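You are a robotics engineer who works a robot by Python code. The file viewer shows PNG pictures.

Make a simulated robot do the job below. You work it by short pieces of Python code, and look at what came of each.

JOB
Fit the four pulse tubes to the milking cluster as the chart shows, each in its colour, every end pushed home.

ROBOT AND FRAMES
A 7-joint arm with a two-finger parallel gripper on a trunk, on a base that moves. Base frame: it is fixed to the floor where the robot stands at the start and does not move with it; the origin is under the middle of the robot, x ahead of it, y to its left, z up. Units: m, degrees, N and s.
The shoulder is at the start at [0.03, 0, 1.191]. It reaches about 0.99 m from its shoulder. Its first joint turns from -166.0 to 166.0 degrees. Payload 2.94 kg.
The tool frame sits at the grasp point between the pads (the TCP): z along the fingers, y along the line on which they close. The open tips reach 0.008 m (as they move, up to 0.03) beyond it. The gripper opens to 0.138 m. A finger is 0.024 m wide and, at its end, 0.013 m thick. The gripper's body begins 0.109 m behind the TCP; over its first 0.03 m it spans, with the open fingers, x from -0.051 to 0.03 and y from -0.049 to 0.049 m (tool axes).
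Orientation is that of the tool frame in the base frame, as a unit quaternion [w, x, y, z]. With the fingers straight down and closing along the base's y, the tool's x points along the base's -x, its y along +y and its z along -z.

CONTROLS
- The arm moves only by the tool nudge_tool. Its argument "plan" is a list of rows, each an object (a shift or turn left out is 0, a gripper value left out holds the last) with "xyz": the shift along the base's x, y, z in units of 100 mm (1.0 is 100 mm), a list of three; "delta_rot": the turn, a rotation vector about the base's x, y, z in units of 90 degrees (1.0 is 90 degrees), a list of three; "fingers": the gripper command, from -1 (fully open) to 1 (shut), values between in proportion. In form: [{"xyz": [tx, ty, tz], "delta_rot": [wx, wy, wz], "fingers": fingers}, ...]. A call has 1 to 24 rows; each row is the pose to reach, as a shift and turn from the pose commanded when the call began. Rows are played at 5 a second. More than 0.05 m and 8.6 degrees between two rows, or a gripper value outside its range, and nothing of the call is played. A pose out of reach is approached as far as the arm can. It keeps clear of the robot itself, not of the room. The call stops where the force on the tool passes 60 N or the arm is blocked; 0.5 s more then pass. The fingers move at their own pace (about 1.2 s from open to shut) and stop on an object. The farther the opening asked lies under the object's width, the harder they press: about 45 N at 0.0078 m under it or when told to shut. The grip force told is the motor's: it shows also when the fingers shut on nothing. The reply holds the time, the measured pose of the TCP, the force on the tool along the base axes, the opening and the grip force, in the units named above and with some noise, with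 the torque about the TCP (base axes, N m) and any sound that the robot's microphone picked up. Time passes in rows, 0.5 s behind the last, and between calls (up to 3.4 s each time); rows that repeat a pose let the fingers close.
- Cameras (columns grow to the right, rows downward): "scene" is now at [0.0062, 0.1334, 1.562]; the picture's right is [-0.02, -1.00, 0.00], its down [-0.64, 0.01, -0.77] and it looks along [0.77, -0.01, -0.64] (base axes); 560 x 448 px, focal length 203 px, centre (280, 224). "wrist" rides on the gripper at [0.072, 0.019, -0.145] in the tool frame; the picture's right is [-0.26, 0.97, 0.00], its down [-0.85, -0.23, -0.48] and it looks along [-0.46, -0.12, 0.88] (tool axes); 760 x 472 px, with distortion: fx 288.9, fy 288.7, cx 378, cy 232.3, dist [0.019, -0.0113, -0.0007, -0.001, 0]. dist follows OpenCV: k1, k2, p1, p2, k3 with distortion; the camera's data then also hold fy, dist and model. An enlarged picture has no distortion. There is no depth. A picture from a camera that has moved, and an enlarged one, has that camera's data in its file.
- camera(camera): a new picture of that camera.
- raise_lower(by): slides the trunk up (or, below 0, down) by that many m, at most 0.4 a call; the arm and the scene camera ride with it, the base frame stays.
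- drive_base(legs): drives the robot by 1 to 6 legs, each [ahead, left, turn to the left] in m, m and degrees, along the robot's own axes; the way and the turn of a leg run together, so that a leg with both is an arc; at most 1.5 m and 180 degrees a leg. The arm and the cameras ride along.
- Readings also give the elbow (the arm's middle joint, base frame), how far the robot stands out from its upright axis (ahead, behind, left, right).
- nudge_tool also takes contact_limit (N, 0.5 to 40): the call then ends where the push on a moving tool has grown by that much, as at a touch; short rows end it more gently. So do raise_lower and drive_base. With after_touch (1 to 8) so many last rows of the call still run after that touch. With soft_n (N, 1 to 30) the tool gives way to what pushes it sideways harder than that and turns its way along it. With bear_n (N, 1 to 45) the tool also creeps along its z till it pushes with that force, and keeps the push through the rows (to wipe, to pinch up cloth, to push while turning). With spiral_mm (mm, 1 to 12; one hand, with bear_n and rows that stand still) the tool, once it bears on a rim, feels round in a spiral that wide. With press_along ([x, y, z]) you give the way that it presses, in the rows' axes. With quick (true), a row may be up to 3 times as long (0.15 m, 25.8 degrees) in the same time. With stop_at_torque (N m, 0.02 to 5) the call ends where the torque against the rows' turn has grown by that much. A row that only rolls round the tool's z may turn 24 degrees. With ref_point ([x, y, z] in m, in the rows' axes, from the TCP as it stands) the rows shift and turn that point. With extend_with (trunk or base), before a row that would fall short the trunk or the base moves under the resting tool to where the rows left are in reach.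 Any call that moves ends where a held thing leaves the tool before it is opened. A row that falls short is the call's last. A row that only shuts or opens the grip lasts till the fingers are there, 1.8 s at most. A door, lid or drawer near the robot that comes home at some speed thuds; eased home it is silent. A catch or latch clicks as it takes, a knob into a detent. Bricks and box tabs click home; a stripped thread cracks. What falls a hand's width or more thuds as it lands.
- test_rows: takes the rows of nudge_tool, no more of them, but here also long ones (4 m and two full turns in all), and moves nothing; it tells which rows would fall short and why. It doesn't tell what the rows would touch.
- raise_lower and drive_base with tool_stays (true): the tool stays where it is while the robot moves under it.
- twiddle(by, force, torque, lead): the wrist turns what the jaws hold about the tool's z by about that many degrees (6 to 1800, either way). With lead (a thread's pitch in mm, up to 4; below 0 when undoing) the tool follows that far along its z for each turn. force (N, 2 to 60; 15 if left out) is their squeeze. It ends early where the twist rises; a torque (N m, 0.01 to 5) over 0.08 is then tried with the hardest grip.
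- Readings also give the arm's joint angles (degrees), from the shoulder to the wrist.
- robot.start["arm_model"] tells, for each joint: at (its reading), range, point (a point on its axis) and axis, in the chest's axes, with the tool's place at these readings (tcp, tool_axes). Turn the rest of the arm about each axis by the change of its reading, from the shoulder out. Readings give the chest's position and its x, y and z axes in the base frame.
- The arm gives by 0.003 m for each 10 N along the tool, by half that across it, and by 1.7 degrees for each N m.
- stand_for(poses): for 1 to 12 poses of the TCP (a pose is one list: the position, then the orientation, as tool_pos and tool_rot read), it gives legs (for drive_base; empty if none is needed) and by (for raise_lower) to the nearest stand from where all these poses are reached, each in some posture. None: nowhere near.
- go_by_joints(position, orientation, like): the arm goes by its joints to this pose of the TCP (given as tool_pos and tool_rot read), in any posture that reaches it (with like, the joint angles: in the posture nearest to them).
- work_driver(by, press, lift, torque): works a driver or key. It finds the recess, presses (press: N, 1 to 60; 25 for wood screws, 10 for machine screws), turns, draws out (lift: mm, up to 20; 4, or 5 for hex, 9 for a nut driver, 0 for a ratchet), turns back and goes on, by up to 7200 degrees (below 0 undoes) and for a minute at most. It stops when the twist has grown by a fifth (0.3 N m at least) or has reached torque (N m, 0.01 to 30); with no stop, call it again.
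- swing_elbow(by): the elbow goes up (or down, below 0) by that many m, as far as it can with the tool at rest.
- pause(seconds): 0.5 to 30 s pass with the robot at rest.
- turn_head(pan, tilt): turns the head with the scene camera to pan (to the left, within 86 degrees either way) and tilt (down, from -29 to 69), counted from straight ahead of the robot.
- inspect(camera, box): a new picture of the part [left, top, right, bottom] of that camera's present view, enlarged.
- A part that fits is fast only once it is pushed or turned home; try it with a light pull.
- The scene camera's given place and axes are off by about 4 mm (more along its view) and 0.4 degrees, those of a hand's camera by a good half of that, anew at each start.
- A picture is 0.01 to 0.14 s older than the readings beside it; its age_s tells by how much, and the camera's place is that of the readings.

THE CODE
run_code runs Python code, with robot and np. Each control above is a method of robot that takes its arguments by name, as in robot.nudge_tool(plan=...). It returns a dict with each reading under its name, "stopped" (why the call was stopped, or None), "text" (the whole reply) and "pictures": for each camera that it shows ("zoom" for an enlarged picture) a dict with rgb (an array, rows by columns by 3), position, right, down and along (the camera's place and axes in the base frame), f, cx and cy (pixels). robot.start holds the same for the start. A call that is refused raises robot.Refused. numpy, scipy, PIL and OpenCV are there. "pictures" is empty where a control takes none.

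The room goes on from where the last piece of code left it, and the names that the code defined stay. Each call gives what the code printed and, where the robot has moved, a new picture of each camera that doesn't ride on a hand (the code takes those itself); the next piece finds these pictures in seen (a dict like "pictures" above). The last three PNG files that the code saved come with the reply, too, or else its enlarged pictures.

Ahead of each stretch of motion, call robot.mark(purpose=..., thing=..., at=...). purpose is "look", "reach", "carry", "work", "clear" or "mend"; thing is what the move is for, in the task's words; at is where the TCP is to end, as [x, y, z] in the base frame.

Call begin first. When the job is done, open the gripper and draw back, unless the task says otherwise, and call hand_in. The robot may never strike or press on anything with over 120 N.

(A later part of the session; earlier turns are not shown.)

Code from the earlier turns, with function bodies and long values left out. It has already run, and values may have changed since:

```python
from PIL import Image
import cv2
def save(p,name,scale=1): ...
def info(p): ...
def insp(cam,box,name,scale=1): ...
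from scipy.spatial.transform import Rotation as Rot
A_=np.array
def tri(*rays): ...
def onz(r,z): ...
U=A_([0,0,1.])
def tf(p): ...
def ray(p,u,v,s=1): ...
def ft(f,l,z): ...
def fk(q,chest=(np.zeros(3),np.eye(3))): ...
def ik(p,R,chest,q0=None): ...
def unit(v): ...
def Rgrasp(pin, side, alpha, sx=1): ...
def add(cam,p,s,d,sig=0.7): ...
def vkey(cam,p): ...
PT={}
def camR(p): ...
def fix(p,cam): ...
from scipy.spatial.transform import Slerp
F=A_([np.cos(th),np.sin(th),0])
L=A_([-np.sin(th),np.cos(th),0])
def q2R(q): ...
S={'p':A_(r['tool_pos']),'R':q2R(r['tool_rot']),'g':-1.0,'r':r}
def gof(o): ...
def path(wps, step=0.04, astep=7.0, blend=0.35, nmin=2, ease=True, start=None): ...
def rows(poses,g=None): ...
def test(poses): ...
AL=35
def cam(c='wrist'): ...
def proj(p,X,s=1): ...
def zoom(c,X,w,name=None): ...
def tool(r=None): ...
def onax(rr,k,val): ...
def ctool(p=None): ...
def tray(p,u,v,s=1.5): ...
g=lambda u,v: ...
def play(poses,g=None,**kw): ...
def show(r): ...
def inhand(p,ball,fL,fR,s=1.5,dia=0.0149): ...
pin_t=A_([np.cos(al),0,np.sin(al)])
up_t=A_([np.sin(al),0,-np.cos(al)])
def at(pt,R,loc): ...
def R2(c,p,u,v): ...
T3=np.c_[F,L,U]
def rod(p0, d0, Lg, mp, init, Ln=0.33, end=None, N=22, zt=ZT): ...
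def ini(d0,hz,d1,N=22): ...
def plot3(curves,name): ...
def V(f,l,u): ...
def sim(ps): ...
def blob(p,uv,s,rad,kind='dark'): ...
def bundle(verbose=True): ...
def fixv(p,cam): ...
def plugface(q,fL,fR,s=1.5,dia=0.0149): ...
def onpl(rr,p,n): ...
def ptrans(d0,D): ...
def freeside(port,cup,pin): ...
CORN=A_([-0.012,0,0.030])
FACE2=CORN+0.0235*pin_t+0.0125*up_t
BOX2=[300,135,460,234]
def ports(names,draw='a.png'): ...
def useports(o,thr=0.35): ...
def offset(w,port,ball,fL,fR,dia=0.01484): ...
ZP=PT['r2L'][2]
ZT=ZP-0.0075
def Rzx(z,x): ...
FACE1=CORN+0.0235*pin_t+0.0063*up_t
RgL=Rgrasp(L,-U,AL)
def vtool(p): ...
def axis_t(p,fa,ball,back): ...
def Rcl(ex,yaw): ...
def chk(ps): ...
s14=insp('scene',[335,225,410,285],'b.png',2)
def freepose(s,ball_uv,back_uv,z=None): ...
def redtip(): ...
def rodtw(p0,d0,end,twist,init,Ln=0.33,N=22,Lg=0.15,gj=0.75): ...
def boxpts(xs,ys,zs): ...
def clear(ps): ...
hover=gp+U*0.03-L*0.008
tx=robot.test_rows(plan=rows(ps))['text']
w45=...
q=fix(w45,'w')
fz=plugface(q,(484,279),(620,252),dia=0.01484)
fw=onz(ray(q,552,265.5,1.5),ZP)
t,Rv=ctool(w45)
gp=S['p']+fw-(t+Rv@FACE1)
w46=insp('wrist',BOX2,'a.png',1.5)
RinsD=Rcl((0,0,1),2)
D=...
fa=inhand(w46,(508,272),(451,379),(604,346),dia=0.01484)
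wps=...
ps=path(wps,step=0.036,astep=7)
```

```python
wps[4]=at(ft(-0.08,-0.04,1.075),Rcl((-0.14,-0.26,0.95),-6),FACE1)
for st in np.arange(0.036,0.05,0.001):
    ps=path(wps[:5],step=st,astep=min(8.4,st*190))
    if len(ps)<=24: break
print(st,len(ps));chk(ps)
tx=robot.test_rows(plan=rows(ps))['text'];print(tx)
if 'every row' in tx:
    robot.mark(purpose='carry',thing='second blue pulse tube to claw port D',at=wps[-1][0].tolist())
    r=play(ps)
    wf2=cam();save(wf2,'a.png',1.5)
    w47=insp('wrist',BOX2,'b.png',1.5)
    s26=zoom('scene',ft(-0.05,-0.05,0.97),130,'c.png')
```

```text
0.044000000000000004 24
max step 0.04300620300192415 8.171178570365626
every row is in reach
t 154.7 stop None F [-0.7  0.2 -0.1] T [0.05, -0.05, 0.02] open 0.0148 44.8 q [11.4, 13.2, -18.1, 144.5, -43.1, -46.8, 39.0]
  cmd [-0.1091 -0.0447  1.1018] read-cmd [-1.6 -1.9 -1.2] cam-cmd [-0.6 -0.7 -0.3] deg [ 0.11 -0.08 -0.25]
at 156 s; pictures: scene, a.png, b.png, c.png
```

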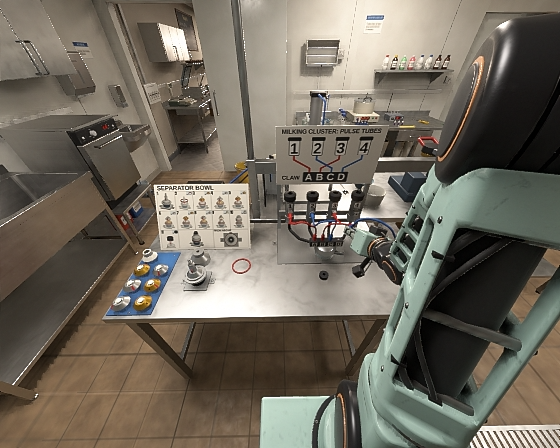

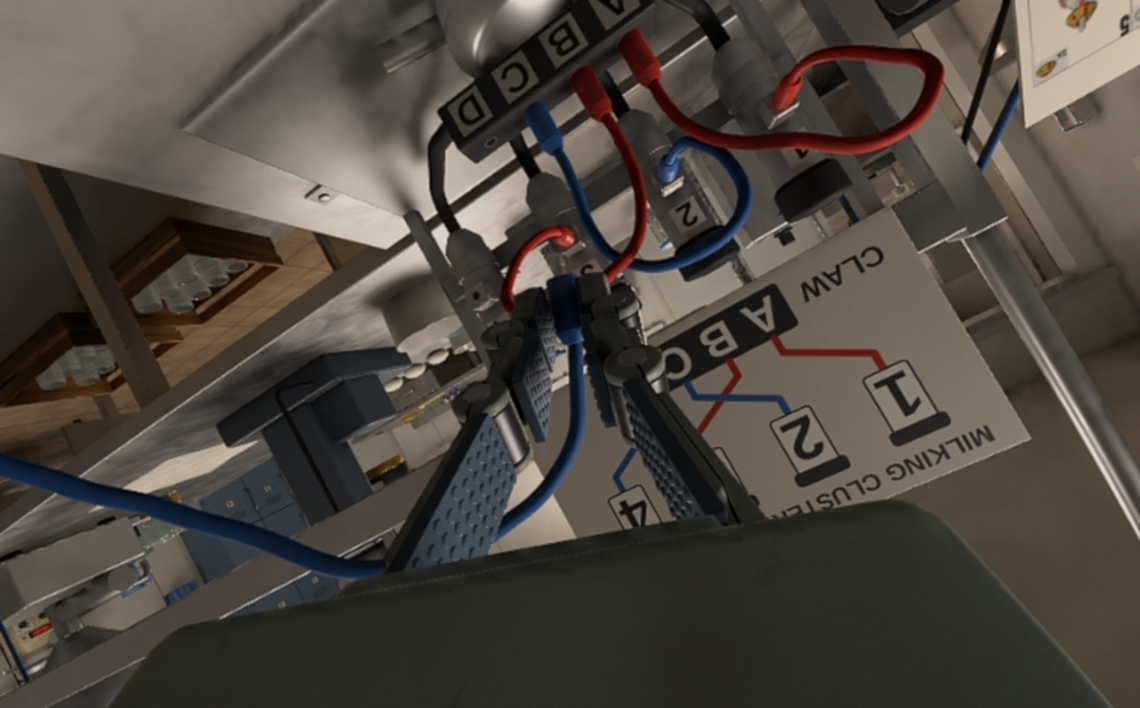

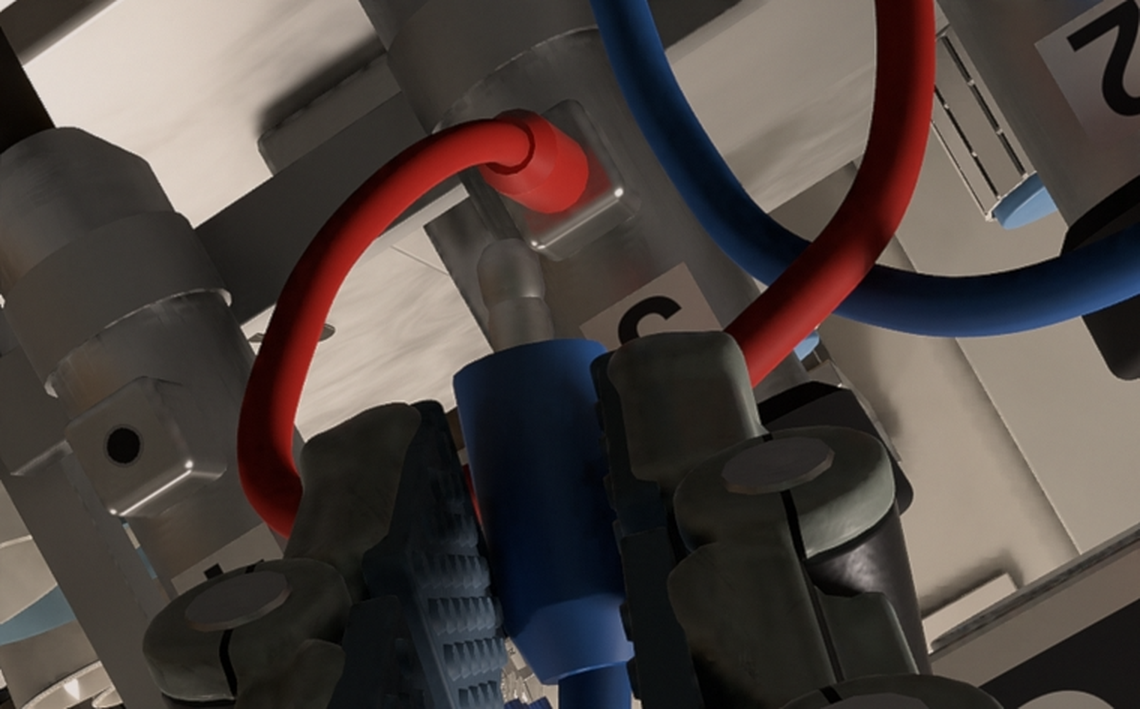

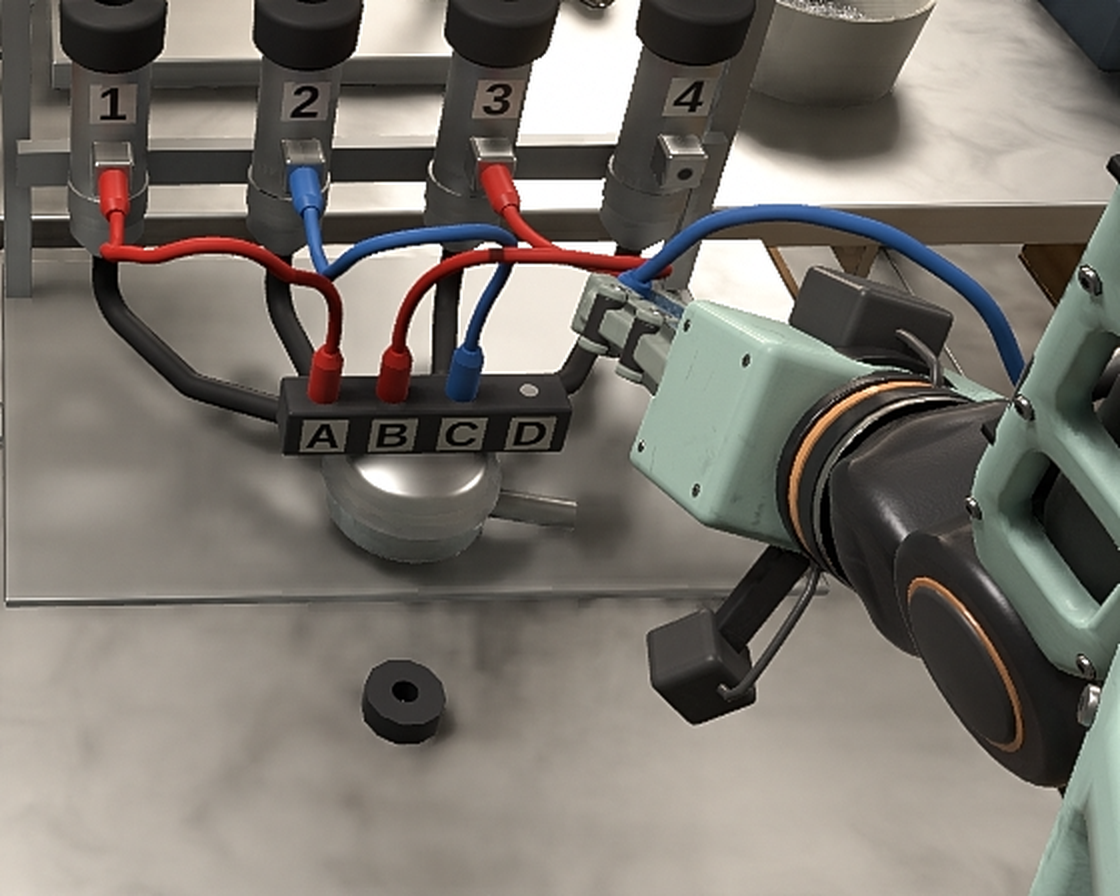

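```python
fD=(fa+FACE1)/2
w2_=[at(ft(-0.065,-0.05,0.988),Rcl((-0.12,-0.10,0.98),-1),fD),at(PT['D']+U*0.0185,RinsD,fD)]
ps=path(w2_,step=0.02,astep=4.5,blend=0.25);print(len(ps));chk(ps)
print([tf(p+R@fD).round(3).tolist() for p,R in ps])
tx=robot.test_rows(plan=rows(ps))['text'];print(tx)
if 'every row' in tx:
    r=play(ps)
    o=ports('D4',draw=None);w48=insp('wrist',BOX2,'a.png',1.5);useports(o)
    e=offset(w48,'D',(509,272),(452,379),(605,346))
    t,Rv=vtool(w48);e2=t+Rv@fD-PT['D'];print('by plan',T3.T@e2*1000)
    if min(v[2] for v in o.values())>0.5 and np.linalg.norm(e[:2])<0.004:
        home=S['p']-e+F*0.0004
        robot.mark(purpose='work',thing='second blue pulse tube into claw port D',at=home.tolist())
        r=play([(home+U*h,RinsD) for h in (0.014,0.0115,0.009)])
        w49=insp('wrist',BOX2,'b.png',1.5)
    s27=insp('scene',[320,215,430,303],'c.png',2)
```

```text
10
max step 0.019593325552147284 2.646653775800881
[[-0.078, -0.041, 1.068], [-0.076, -0.042, 1.055], [-0.073, -0.045, 1.035], [-0.069, -0.047, 1.016], [-0.062, -0.048, 1.001], [-0.05, -0.049, 0.991], [-0.036, -0.05, 0.984], [-0.017, -0.05, 0.981], [-0.004, -0.05, 0.979], [0.002, -0.051, 0.978]]
every row is in reach
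t 162.1 stop None F [-0.2 -0.1  0.1] T [0.03, -0.01, -0.05] open 0.0148 44.8 q [4.4, 33.5, -18.9, 127.1, -37.8, -41.8, 25.4]
  cmd [-0.0241 -0.0515  1.0088] read-cmd [ 2.   0.5 -0.6] cam-cmd [ 1.5 -1.2 -1.7] deg [-0.24 -0.06 -0.23]
D [-4.9 -1. ] 0.83
4 [-4.1 -2. ] 0.54
s [ 3.5 -0.   3.8] [ 0.08 -0.26  0.02]
w [ 0.2  0.3 -2. ] [-0.12  0.06  0.09]
rms 0.25 max 1.07 cost 45.4 208
face-port [ 2.62 -0.79 17.17] ball-port [ 2.63 -0.74  8.08] along view 2.67
by plan [ 1.5874 -0.964  17.2298]
t 163.7 stop None F [ 1.  -0.6  0.2] T [0.01, -0.1, 0.0] open 0.0148 44.8 q [4.3, 34.6, -19.0, 127.5, -36.5, -43.2, 24.3]
  cmd [-0.0264 -0.0507  1.0006] read-cmd [-0.5 -1.2 -0.9] cam-cmd [ 1.5  0.5 -0.3] deg [-0.27 -0.17 -0.15]
at 164 s; pictures: scene, a.png, b.png, c.png
```

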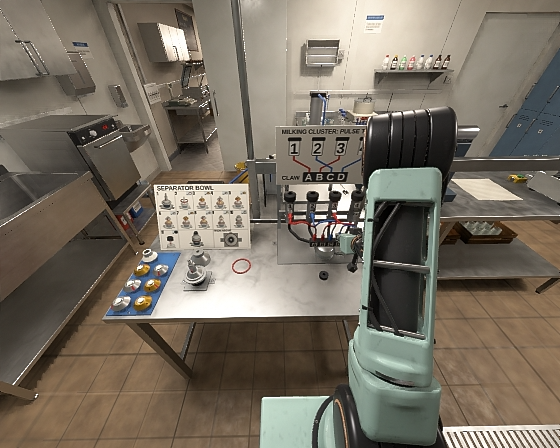

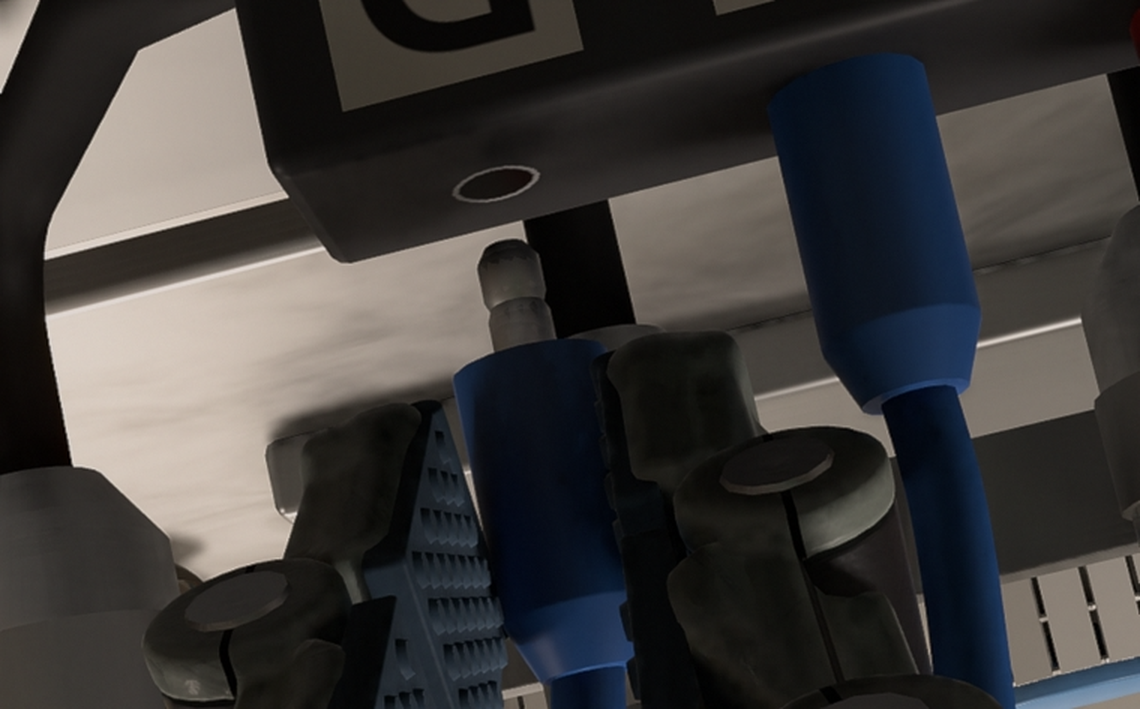

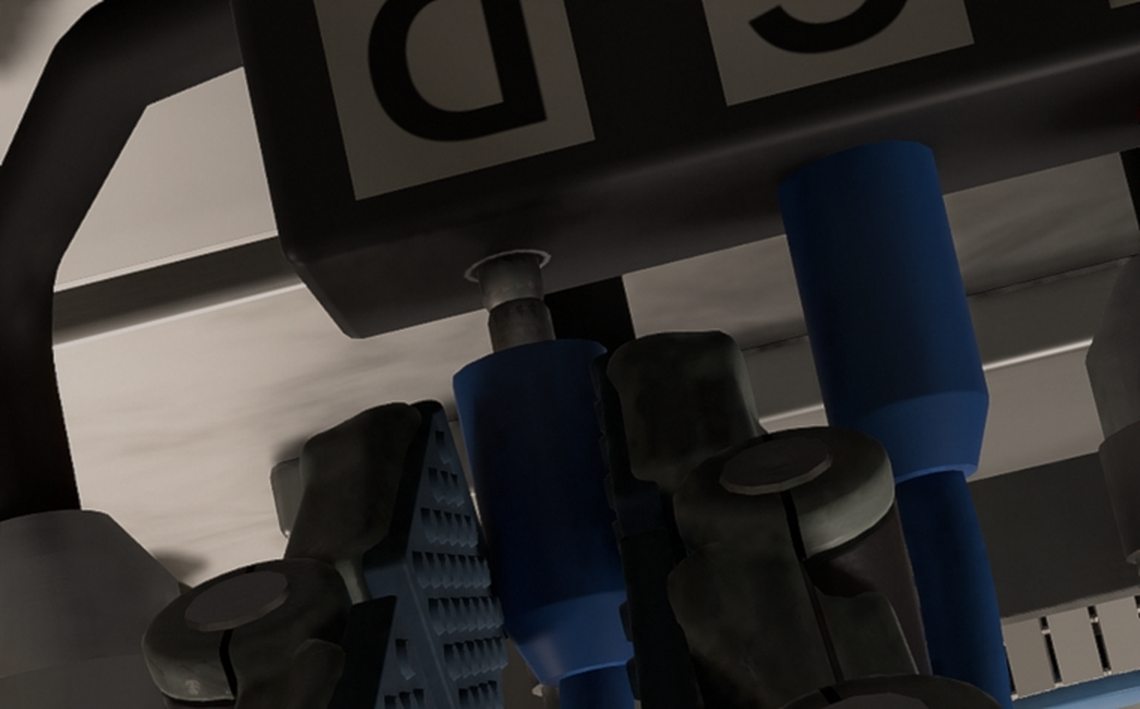

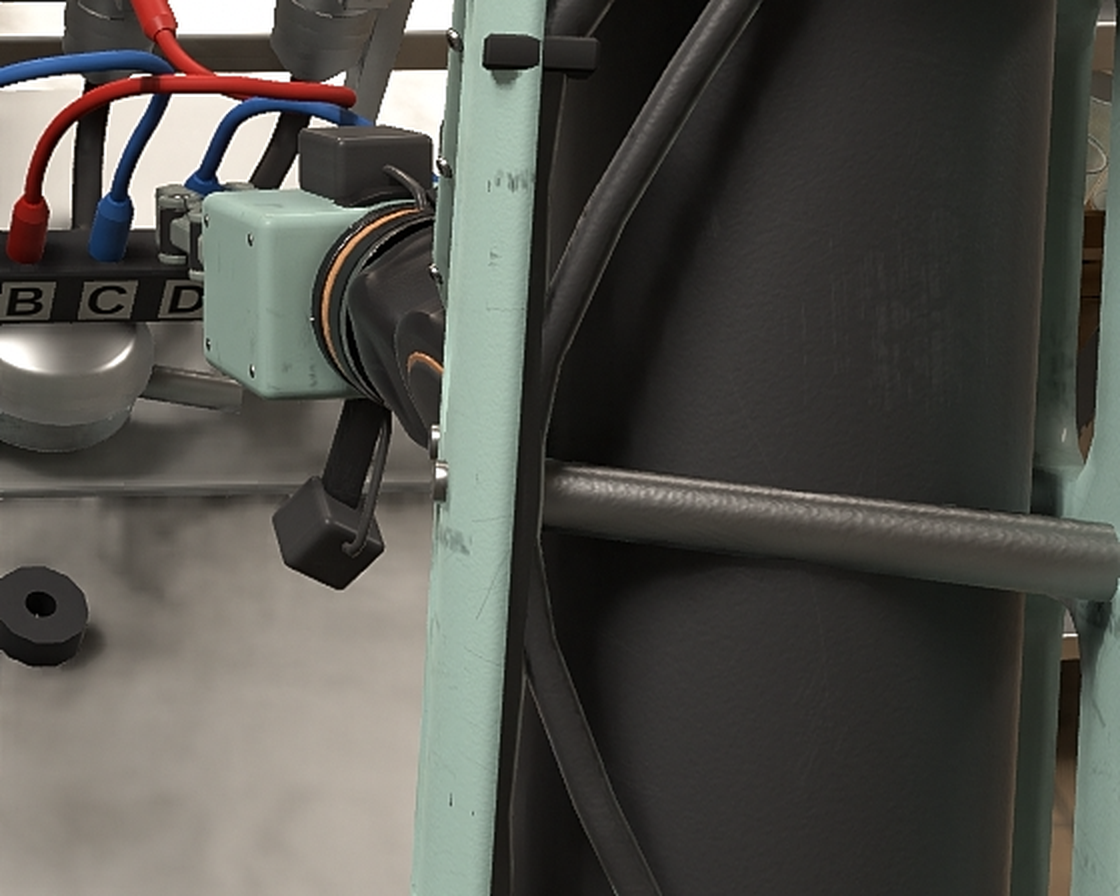

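```python
r=play([(home+U*h,RinsD) for h in (0.007,0.005,0.003,0.001,-0.001,-0.003,-0.0048,-0.0065)],contact_limit=21)
w49=insp('wrist',BOX2,'a.png',1.5)
wf3=cam();save(wf3,'b.png',1.5)
```

```text
t 166.6 stop None F [-1.4 -1.8 10.6] T [0.02, -0.25, -0.07] open 0.0148 44.9 q [3.1, 37.3, -20.2, 127.5, -34.4, -46.3, 23.2]
  >> ['heard: snap']
  cmd [-0.0264 -0.0507  0.9851] read-cmd [-0.7 -0.6  4.6] cam-cmd [-0.2 -1.1  4.9] deg [-0.27 -1.01 -0.35]
at 167 s; pictures: scene, a.png, b.png
```

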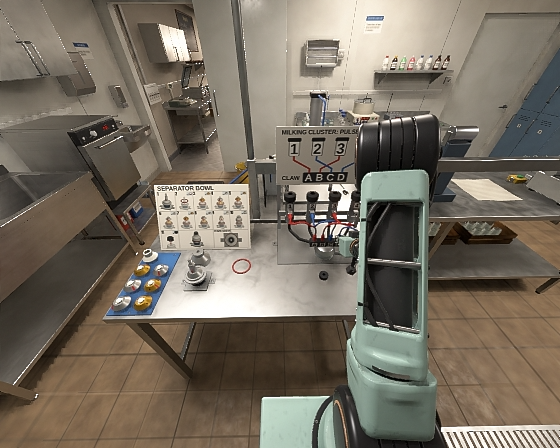

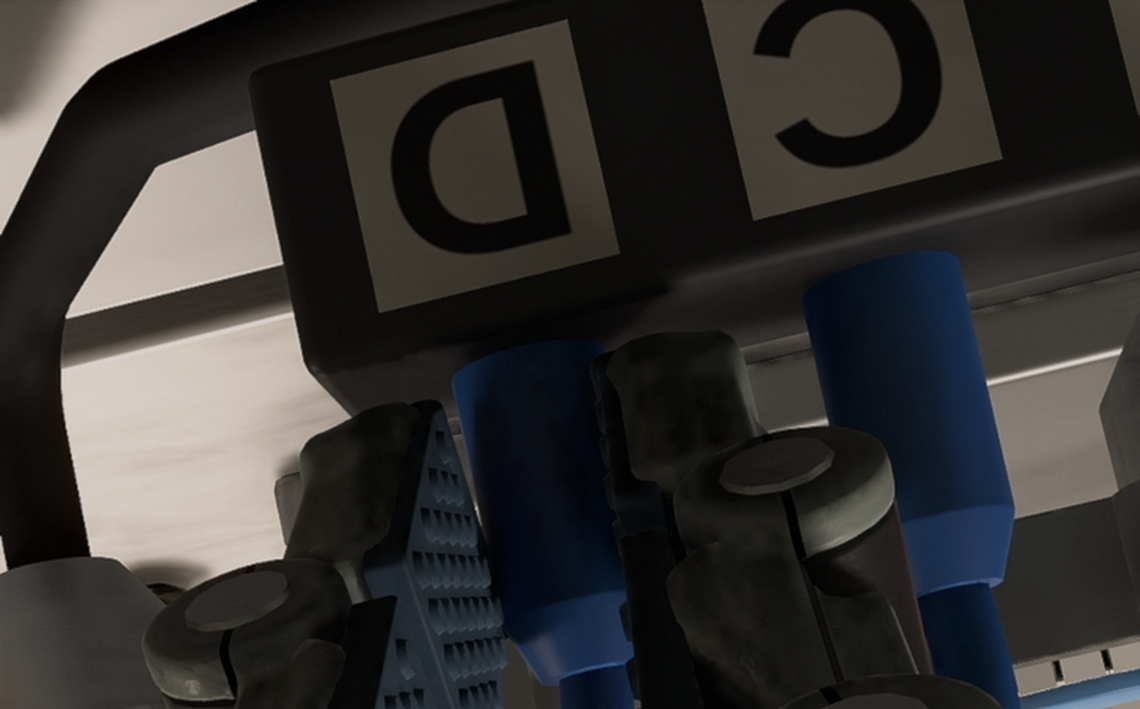

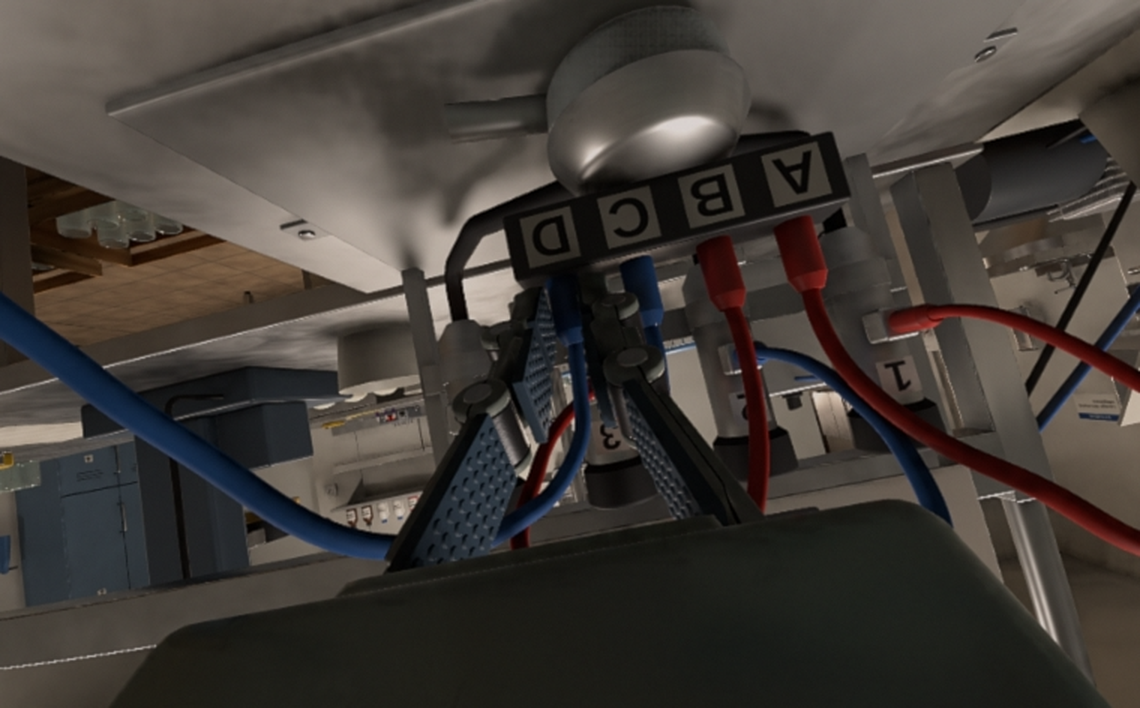

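```python
robot.mark(purpose='work',thing='second blue pulse tube in claw port D, light pull',at=home.tolist())
r=play([(home+U*h,RinsD) for h in (-0.002,0.0012,0.0012,0.0012)])
w49=insp('wrist',BOX2,'a.png',1.5)
q=fix(wf3,'w');im=np.array(Image.fromarray(wf3['rgb']).resize((1140,708)))
for az,col in [(30,(255,0,0)),(40,(255,255,0)),(50,(0,255,0)),(60,(255,0,255))]:
    hz=A_([-np.sin(np.radians(az)),-np.cos(np.radians(az)),0])
    P,D=rod(tf(PT['D'])+[0,0,0.029],U,0.15,0.1,ini(U,hz,hz*0.5-U),zt=ZT);print(az,P[-1])
    for x in P[:14]:
        X=ft(*x)-q['position']
        if X@q['along']>0.05: cv2.circle(im,tuple(np.clip(proj(q,ft(*x),1.5),-99,2000).astype(int).tolist()),5,col,-1)
Image.fromarray(im).save('b.png')
w50=insp('wrist',[0,190,260,400],'c.png',1.5)
```

```text
t 167.5 stop None F [ 1.5 -2.6 -2.7] T [-0.06, 0.03, -0.06] open 0.0148 44.9 q [3.1, 36.4, -20.0, 127.3, -35.4, -44.4, 24.0]
  >> ['mean force: [2.01, -1.62, -2.72]']
  cmd [-0.0264 -0.0507  0.9928] read-cmd [-0.1 -0.5 -2.7] cam-cmd [ 0.6  0.1 -2.7] deg [-0.45  0.1  -0.36]
30 [-0.1252 -0.271   0.8633]
40 [-0.1616 -0.2455  0.8633]
50 [-0.1929 -0.2142  0.8633]
60 [-0.2183 -0.1778  0.8633]
at 168 s; pictures: scene, a.png, b.png, c.png
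```

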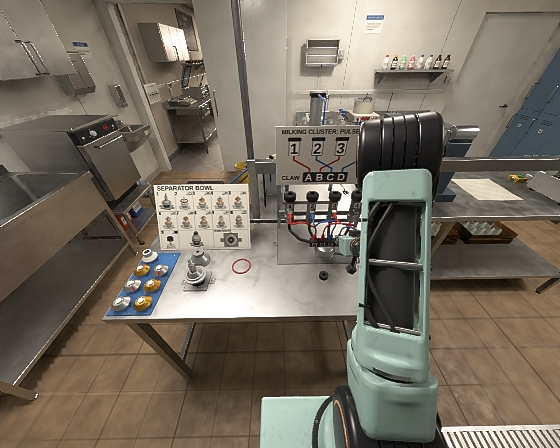

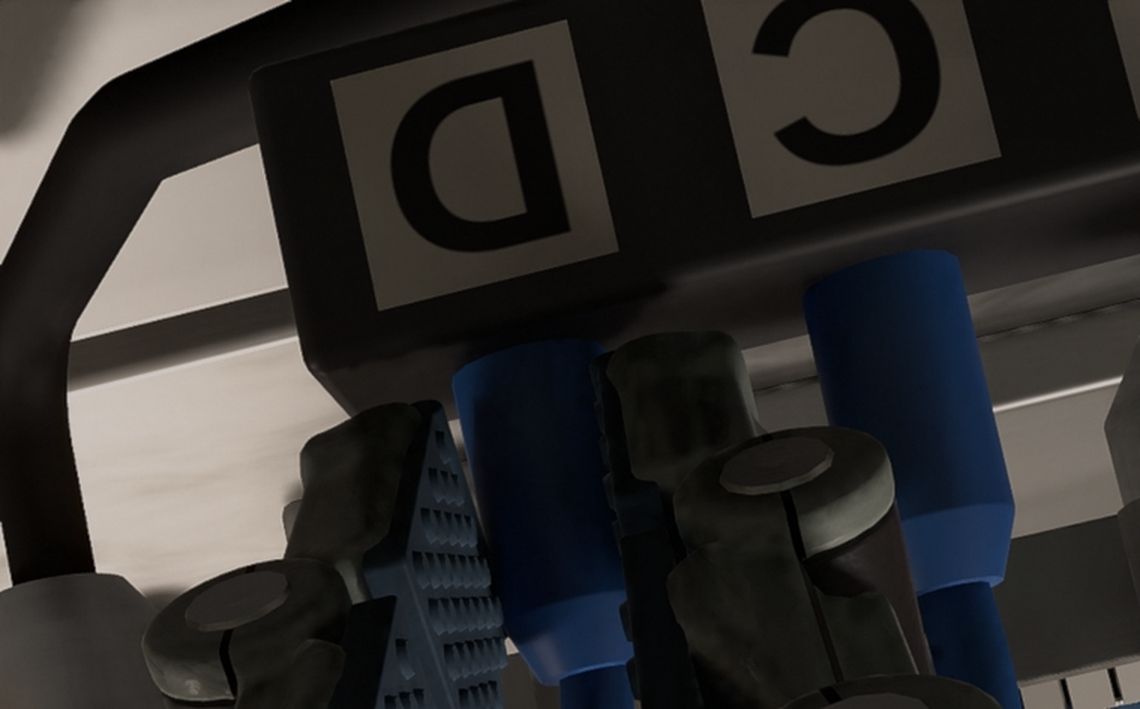

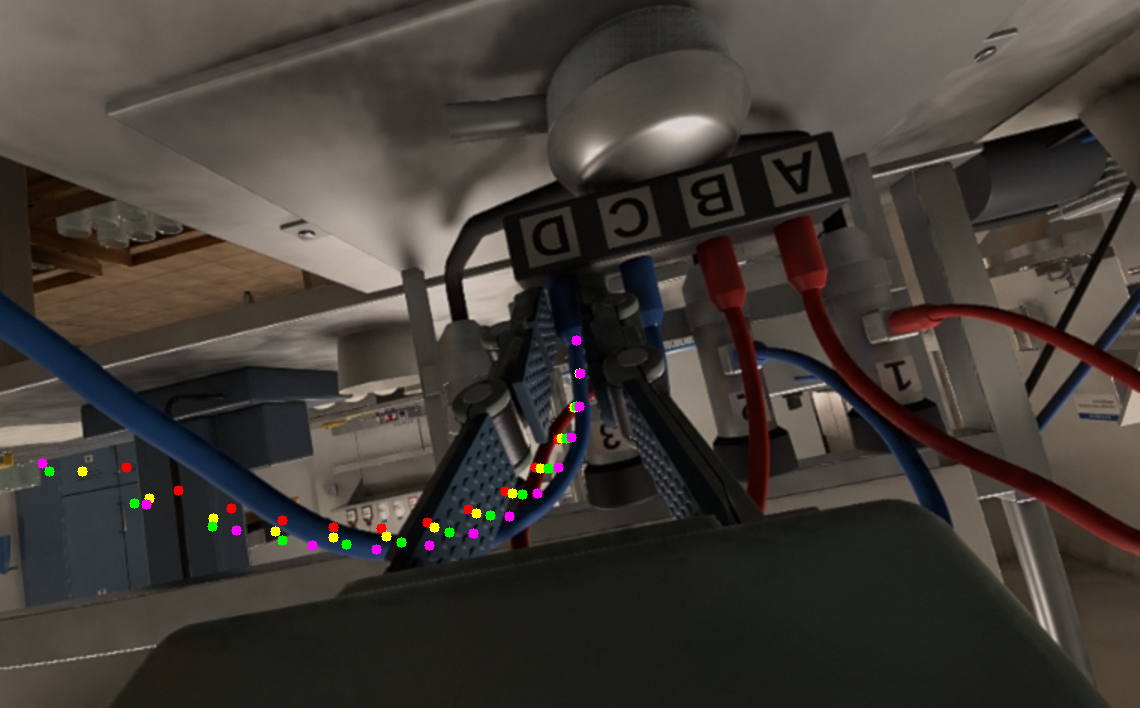

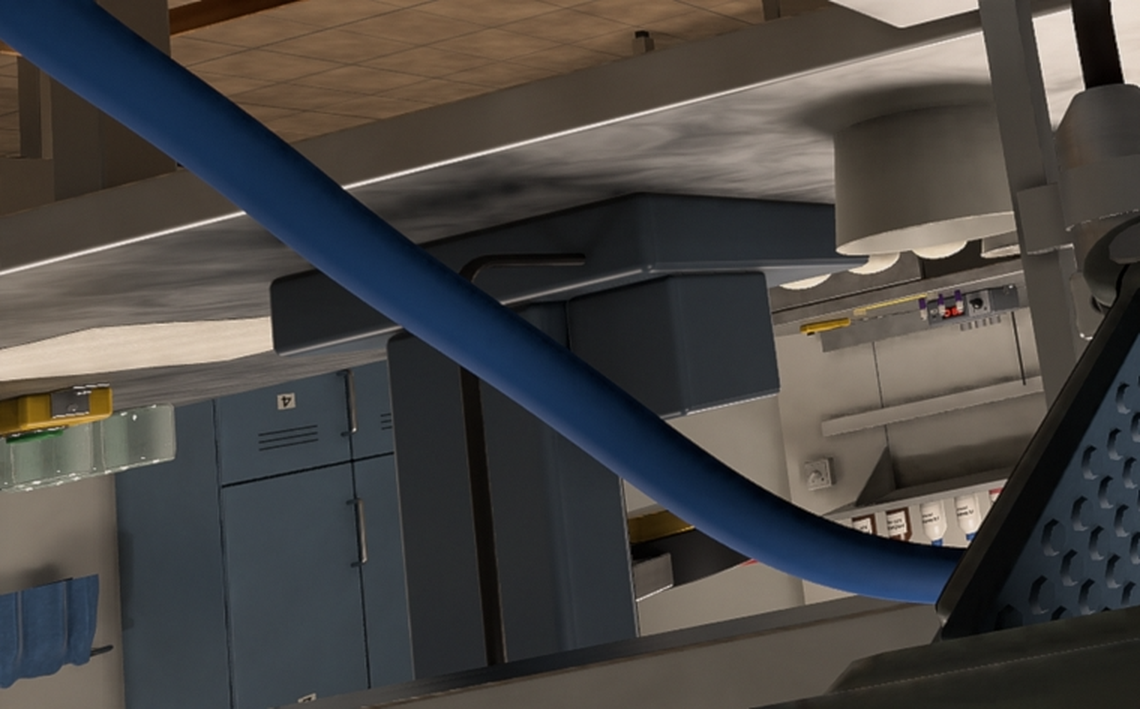

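```python
for a,b in [((215,93),(166,159)),((500,303),(457,361)),((800,505),(775,566))]:
    x=tf(plugface(fix(w50,'w'),a,b,dia=0.0065));print(x,np.degrees(np.arctan2(-x[0],-(x[1]+0.051))))
Rn=S['R']
wps=[(S['p']-Rn[:,2]*0.04-U*0.011,Rn),(ft(-0.17,-0.065,0.995),Rzx(V(0.5,0.12,-0.86),V(-0.85,-0.15,-0.5)))]
ps=path(wps,step=0.024,astep=5.5,start=(S['p']-U*0.002,Rn));print(len(ps));sim(ps);test(ps)
pg=V(-0.33,-0.33,-0.88);Rq=Rgrasp(pg,-U,AL);g_=at(ft(-0.165,-0.215,0.87),Rq,FACE2)[0]
ps1=path([(ft(-0.22,-0.17,0.975),Rzx(V(0.38,0.24,-0.89),V(-0.8,-0.5,-0.4))),(g_-Rq[:,2]*0.045,Rq)],start=ps[-1])
ro=np.radians(50);Rcup=Rgrasp(F,V(0,np.sin(ro),-np.cos(ro)),AL)
sl=Slerp([0,1],Rot.from_matrix([Rq,Rcup]))
ps2=path([at(ft(-0.12,-0.23,0.97),sl(0.3).as_matrix(),FACE2),at(ft(0.045,-0.185,1.015),sl(0.85).as_matrix(),FACE2),at(PT['4']+0.009*F,Rcup,FACE2)],start=(g_,Rq))
print();sim(ps[1::3]+ps1[::2]+ps2[::3]+ps2[-1:]);test(ps+ps1+ps2)
```

```text
[-0.1162 -0.1422  0.9818] 51.858134118900836
[-0.0971 -0.1372  1.0029] 48.40507722456399
[-0.0833 -0.1165  1.0314] 51.83272477095431
9
[  4.  35. -20. 129. -37. -45.  24.] 0.0
[  4.  34. -21. 131. -38. -46.  24.] 0.0
[  5.  31. -21. 133. -42. -44.  25.] 0.0
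[  6.  28. -21. 134. -49. -40.  29.] 0.0
[  8.  25. -21. 135. -59. -35.  34.] 0.0
[  9.  23. -21. 134. -70. -32.  42.] 0.0
[ 10.  21. -22. 134. -83. -30.  52.] 0.0
[  9.  20. -24. 134. -92. -29.  59.] 0.0
[  9.  20. -25. 134. -96. -29.  63.] 0.0
every row is in reach

[  4.  34. -21. 131. -38. -46.  24.] 0.0
[  8.  25. -22. 135. -59. -36.  35.] 0.0
[  5.  21. -28. 134. -91. -31.  59.] 0.0
[  6.  22. -30. 133. -98. -33.  61.] 0.0
[  14.   27.  -33.  127. -108.  -42.   55.] 0.0
[  21.   35.  -33.  116. -116.  -52.   48.] 0.0
[  26.   44.  -32.  102. -120.  -60.   44.] 0.0
[  27.   50.  -28.   99. -117.  -57.   40.] 0.0
[  30.   44.  -26.  100. -117.  -58.   23.] 0.0
[  33.   41.  -22.   98. -115.  -60.    5.] 0.0
[  36.   43.  -17.   93. -112.  -62.  -13.] 0.0
[  37.   48.  -12.   86. -111.  -65.  -29.] 0.0
[  38.   55.   -8.   73. -111.  -69.  -42.] 0.0
[  36.   66.   -5.   54. -112.  -73.  -48.] 0.0
[  36.   68.   -5.   50. -113.  -74.  -49.] 0.0
every row is in reach
at 168 s; pictures: scene
```

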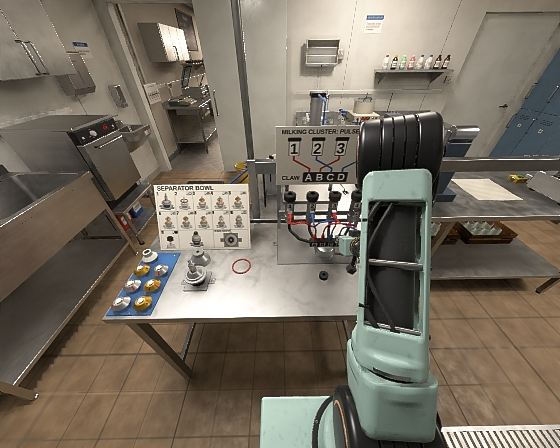

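```python
robot.mark(purpose='reach',thing='free end of the blue pulse tube in D',at=(g_-Rq[:,2]*0.045).tolist())
pp=[(S['p']-U*0.002,Rn)]*2+ps
r=play(pp,[1.0]+[gof(0.021)]*5+[gof(0.04)]*(len(pp)-6))
wf4=cam();save(wf4,'a.png',1.5)
w51=zoom('wrist',ft(-0.17,-0.2,0.88),200,'b.png')
```

```text
t 170.5 stop None F [-0.4  0.5 -0.1] T [0.0, -0.02, 0.01] open 0.0397 0.1 q [12.8, 19.9, -20.0, 133.7, -96.7, -27.8, 62.2]
  cmd [-0.17  -0.065  0.995] read-cmd [ 0.1 -0.6 -1.6] cam-cmd [ 0.3 -1.5 -1.4] deg [-0.11 -0.06  0.17]
at 170 s; pictures: scene, a.png, b.png
```

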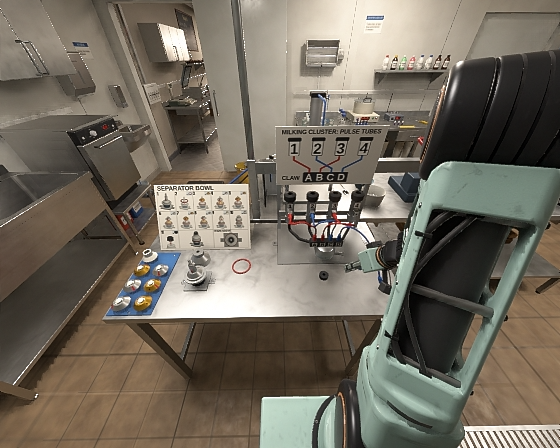

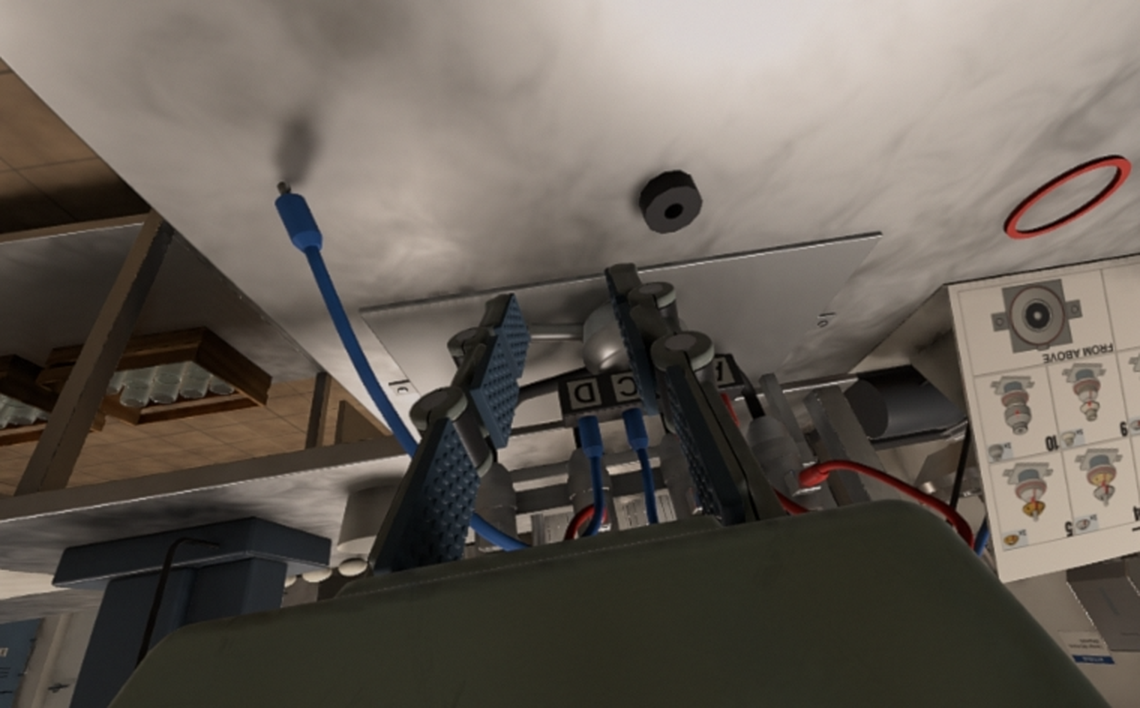

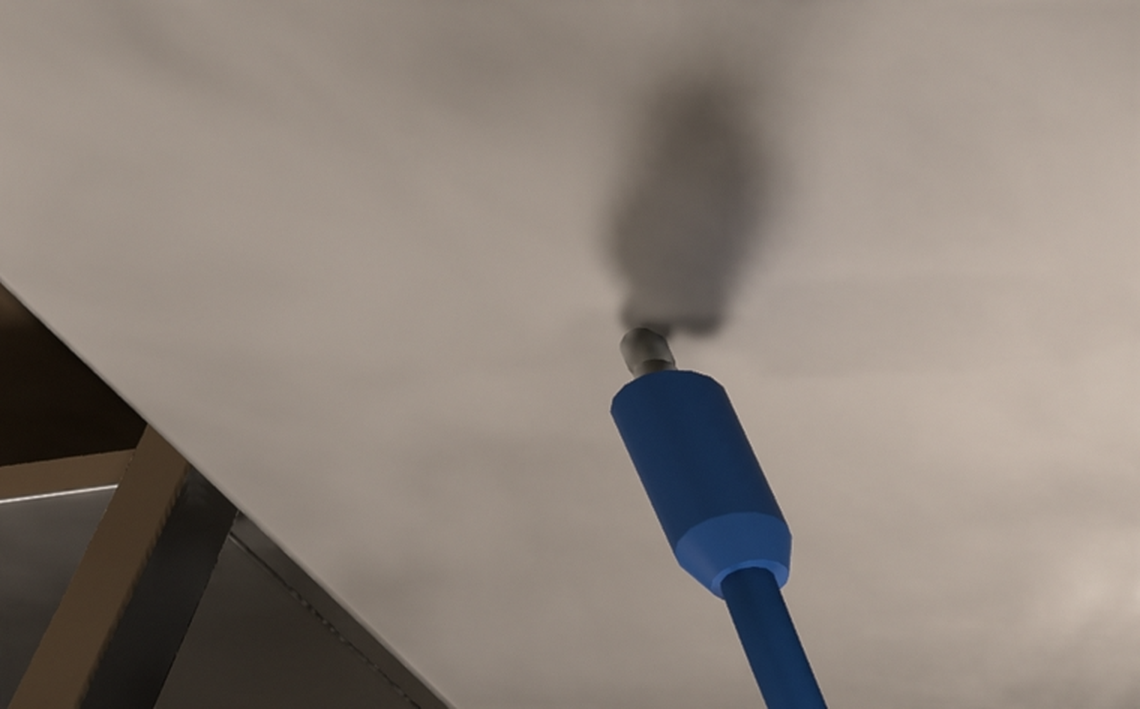

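```python
ball=onz(R2('w',w51,646,352),0.8622);o,d=R2('w',w51,750,583);b=(ball-o)@d;disc=0.0393**2-(np.sum((ball-o)**2)-b*b)
back=o+d*(b-np.sqrt(max(disc,0)));pin2=unit(ball-back);print(tf(ball),T3.T@pin2)
print(tf(plugface(fix(w51,'w'),(611,411),(723,387),dia=0.01484)),tf(ball-0.009*pin2))
face2=ball-0.009*pin2;R2g=Rgrasp(pin2,-U,AL);gp=at(face2,R2g,FACE2)[0];pre=gp-R2g[:,2]*0.045;print(tf(pre),T3.T@R2g)
via=(pre-0.03*F+0.04*L+0.025*U,Slerp([0,1],Rot.from_matrix([S['R'],R2g]))(0.7).as_matrix())
ps=path([via,(pre,R2g)],step=0.025,astep=6);test(ps)
print([tf(p+R[:,2]*0.03).round(3).tolist() for p,R in ps])
s28=zoom('scene',ft(0,0,1.0),100,'a.png')
```

```text
[-0.1569 -0.2012  0.8622] [-0.3455 -0.3157 -0.8837]
[-0.1511 -0.2009  0.8652] [-0.1538 -0.1983  0.8702]
[-0.1707 -0.2137  0.9464] [[-0.6572 -0.6746  0.3362]
 [-0.6005  0.7382  0.3072]
 [-0.4555  0.     -0.8903]]
every row is in reach
[[-0.157, -0.069, 0.967], [-0.162, -0.084, 0.964], [-0.169, -0.106, 0.959], [-0.176, -0.128, 0.954], [-0.18, -0.149, 0.948], [-0.179, -0.169, 0.94], [-0.173, -0.187, 0.931], [-0.165, -0.199, 0.923], [-0.161, -0.204, 0.92]]
at 170 s; pictures: scene, a.png
```

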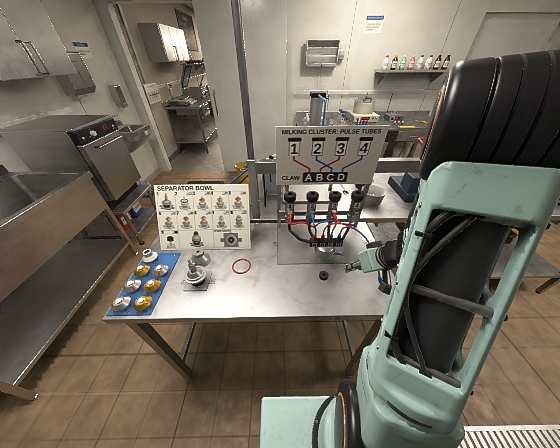

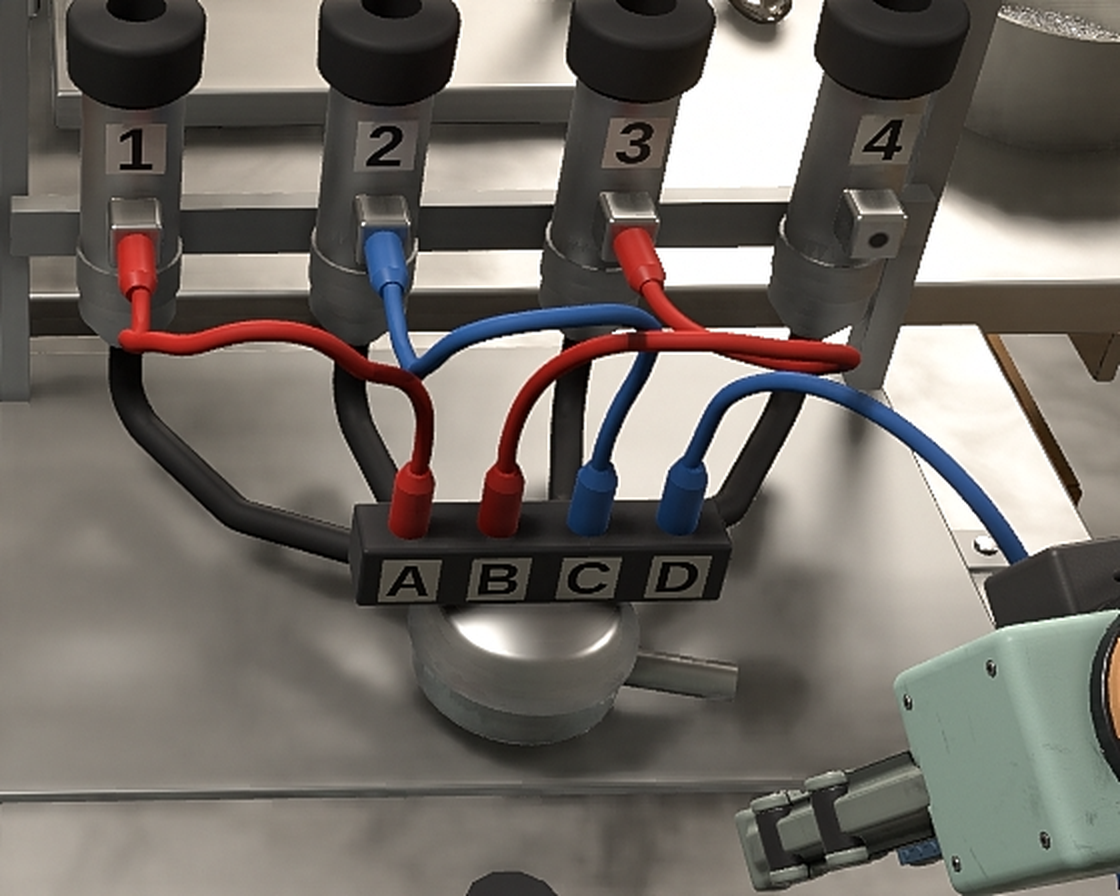

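```python
via=(via[0]-0.012*F,via[1]);ps=path([via,(pre,R2g)],step=0.025,astep=6)
robot.mark(purpose='reach',thing='free end of the blue pulse tube in D',at=pre.tolist())
r=play(ps)
save(cam(),'a.png',1.5)
w52=zoom('wrist',face2-pin2*0.012,160,'b.png')
s29=zoom('scene',face2-pin2*0.012,35,'c.png')
```

```text
t 172.9 stop None F [ 0.2 -0.9 -0.7] T [0.01, 0.01, 0.01] open 0.0397 0.0 q [29.1, 43.8, -25.4, 101.2, -122.3, -55.9, 47.5]
  cmd [-0.1707 -0.2137  0.9464] read-cmd [-1.1 -1.2 -1.8] cam-cmd [ 0.3 -1.2 -1.6] deg [ 0.11 -0.06 -0.04]
at 173 s; pictures: scene, a.png, b.png, c.png
```

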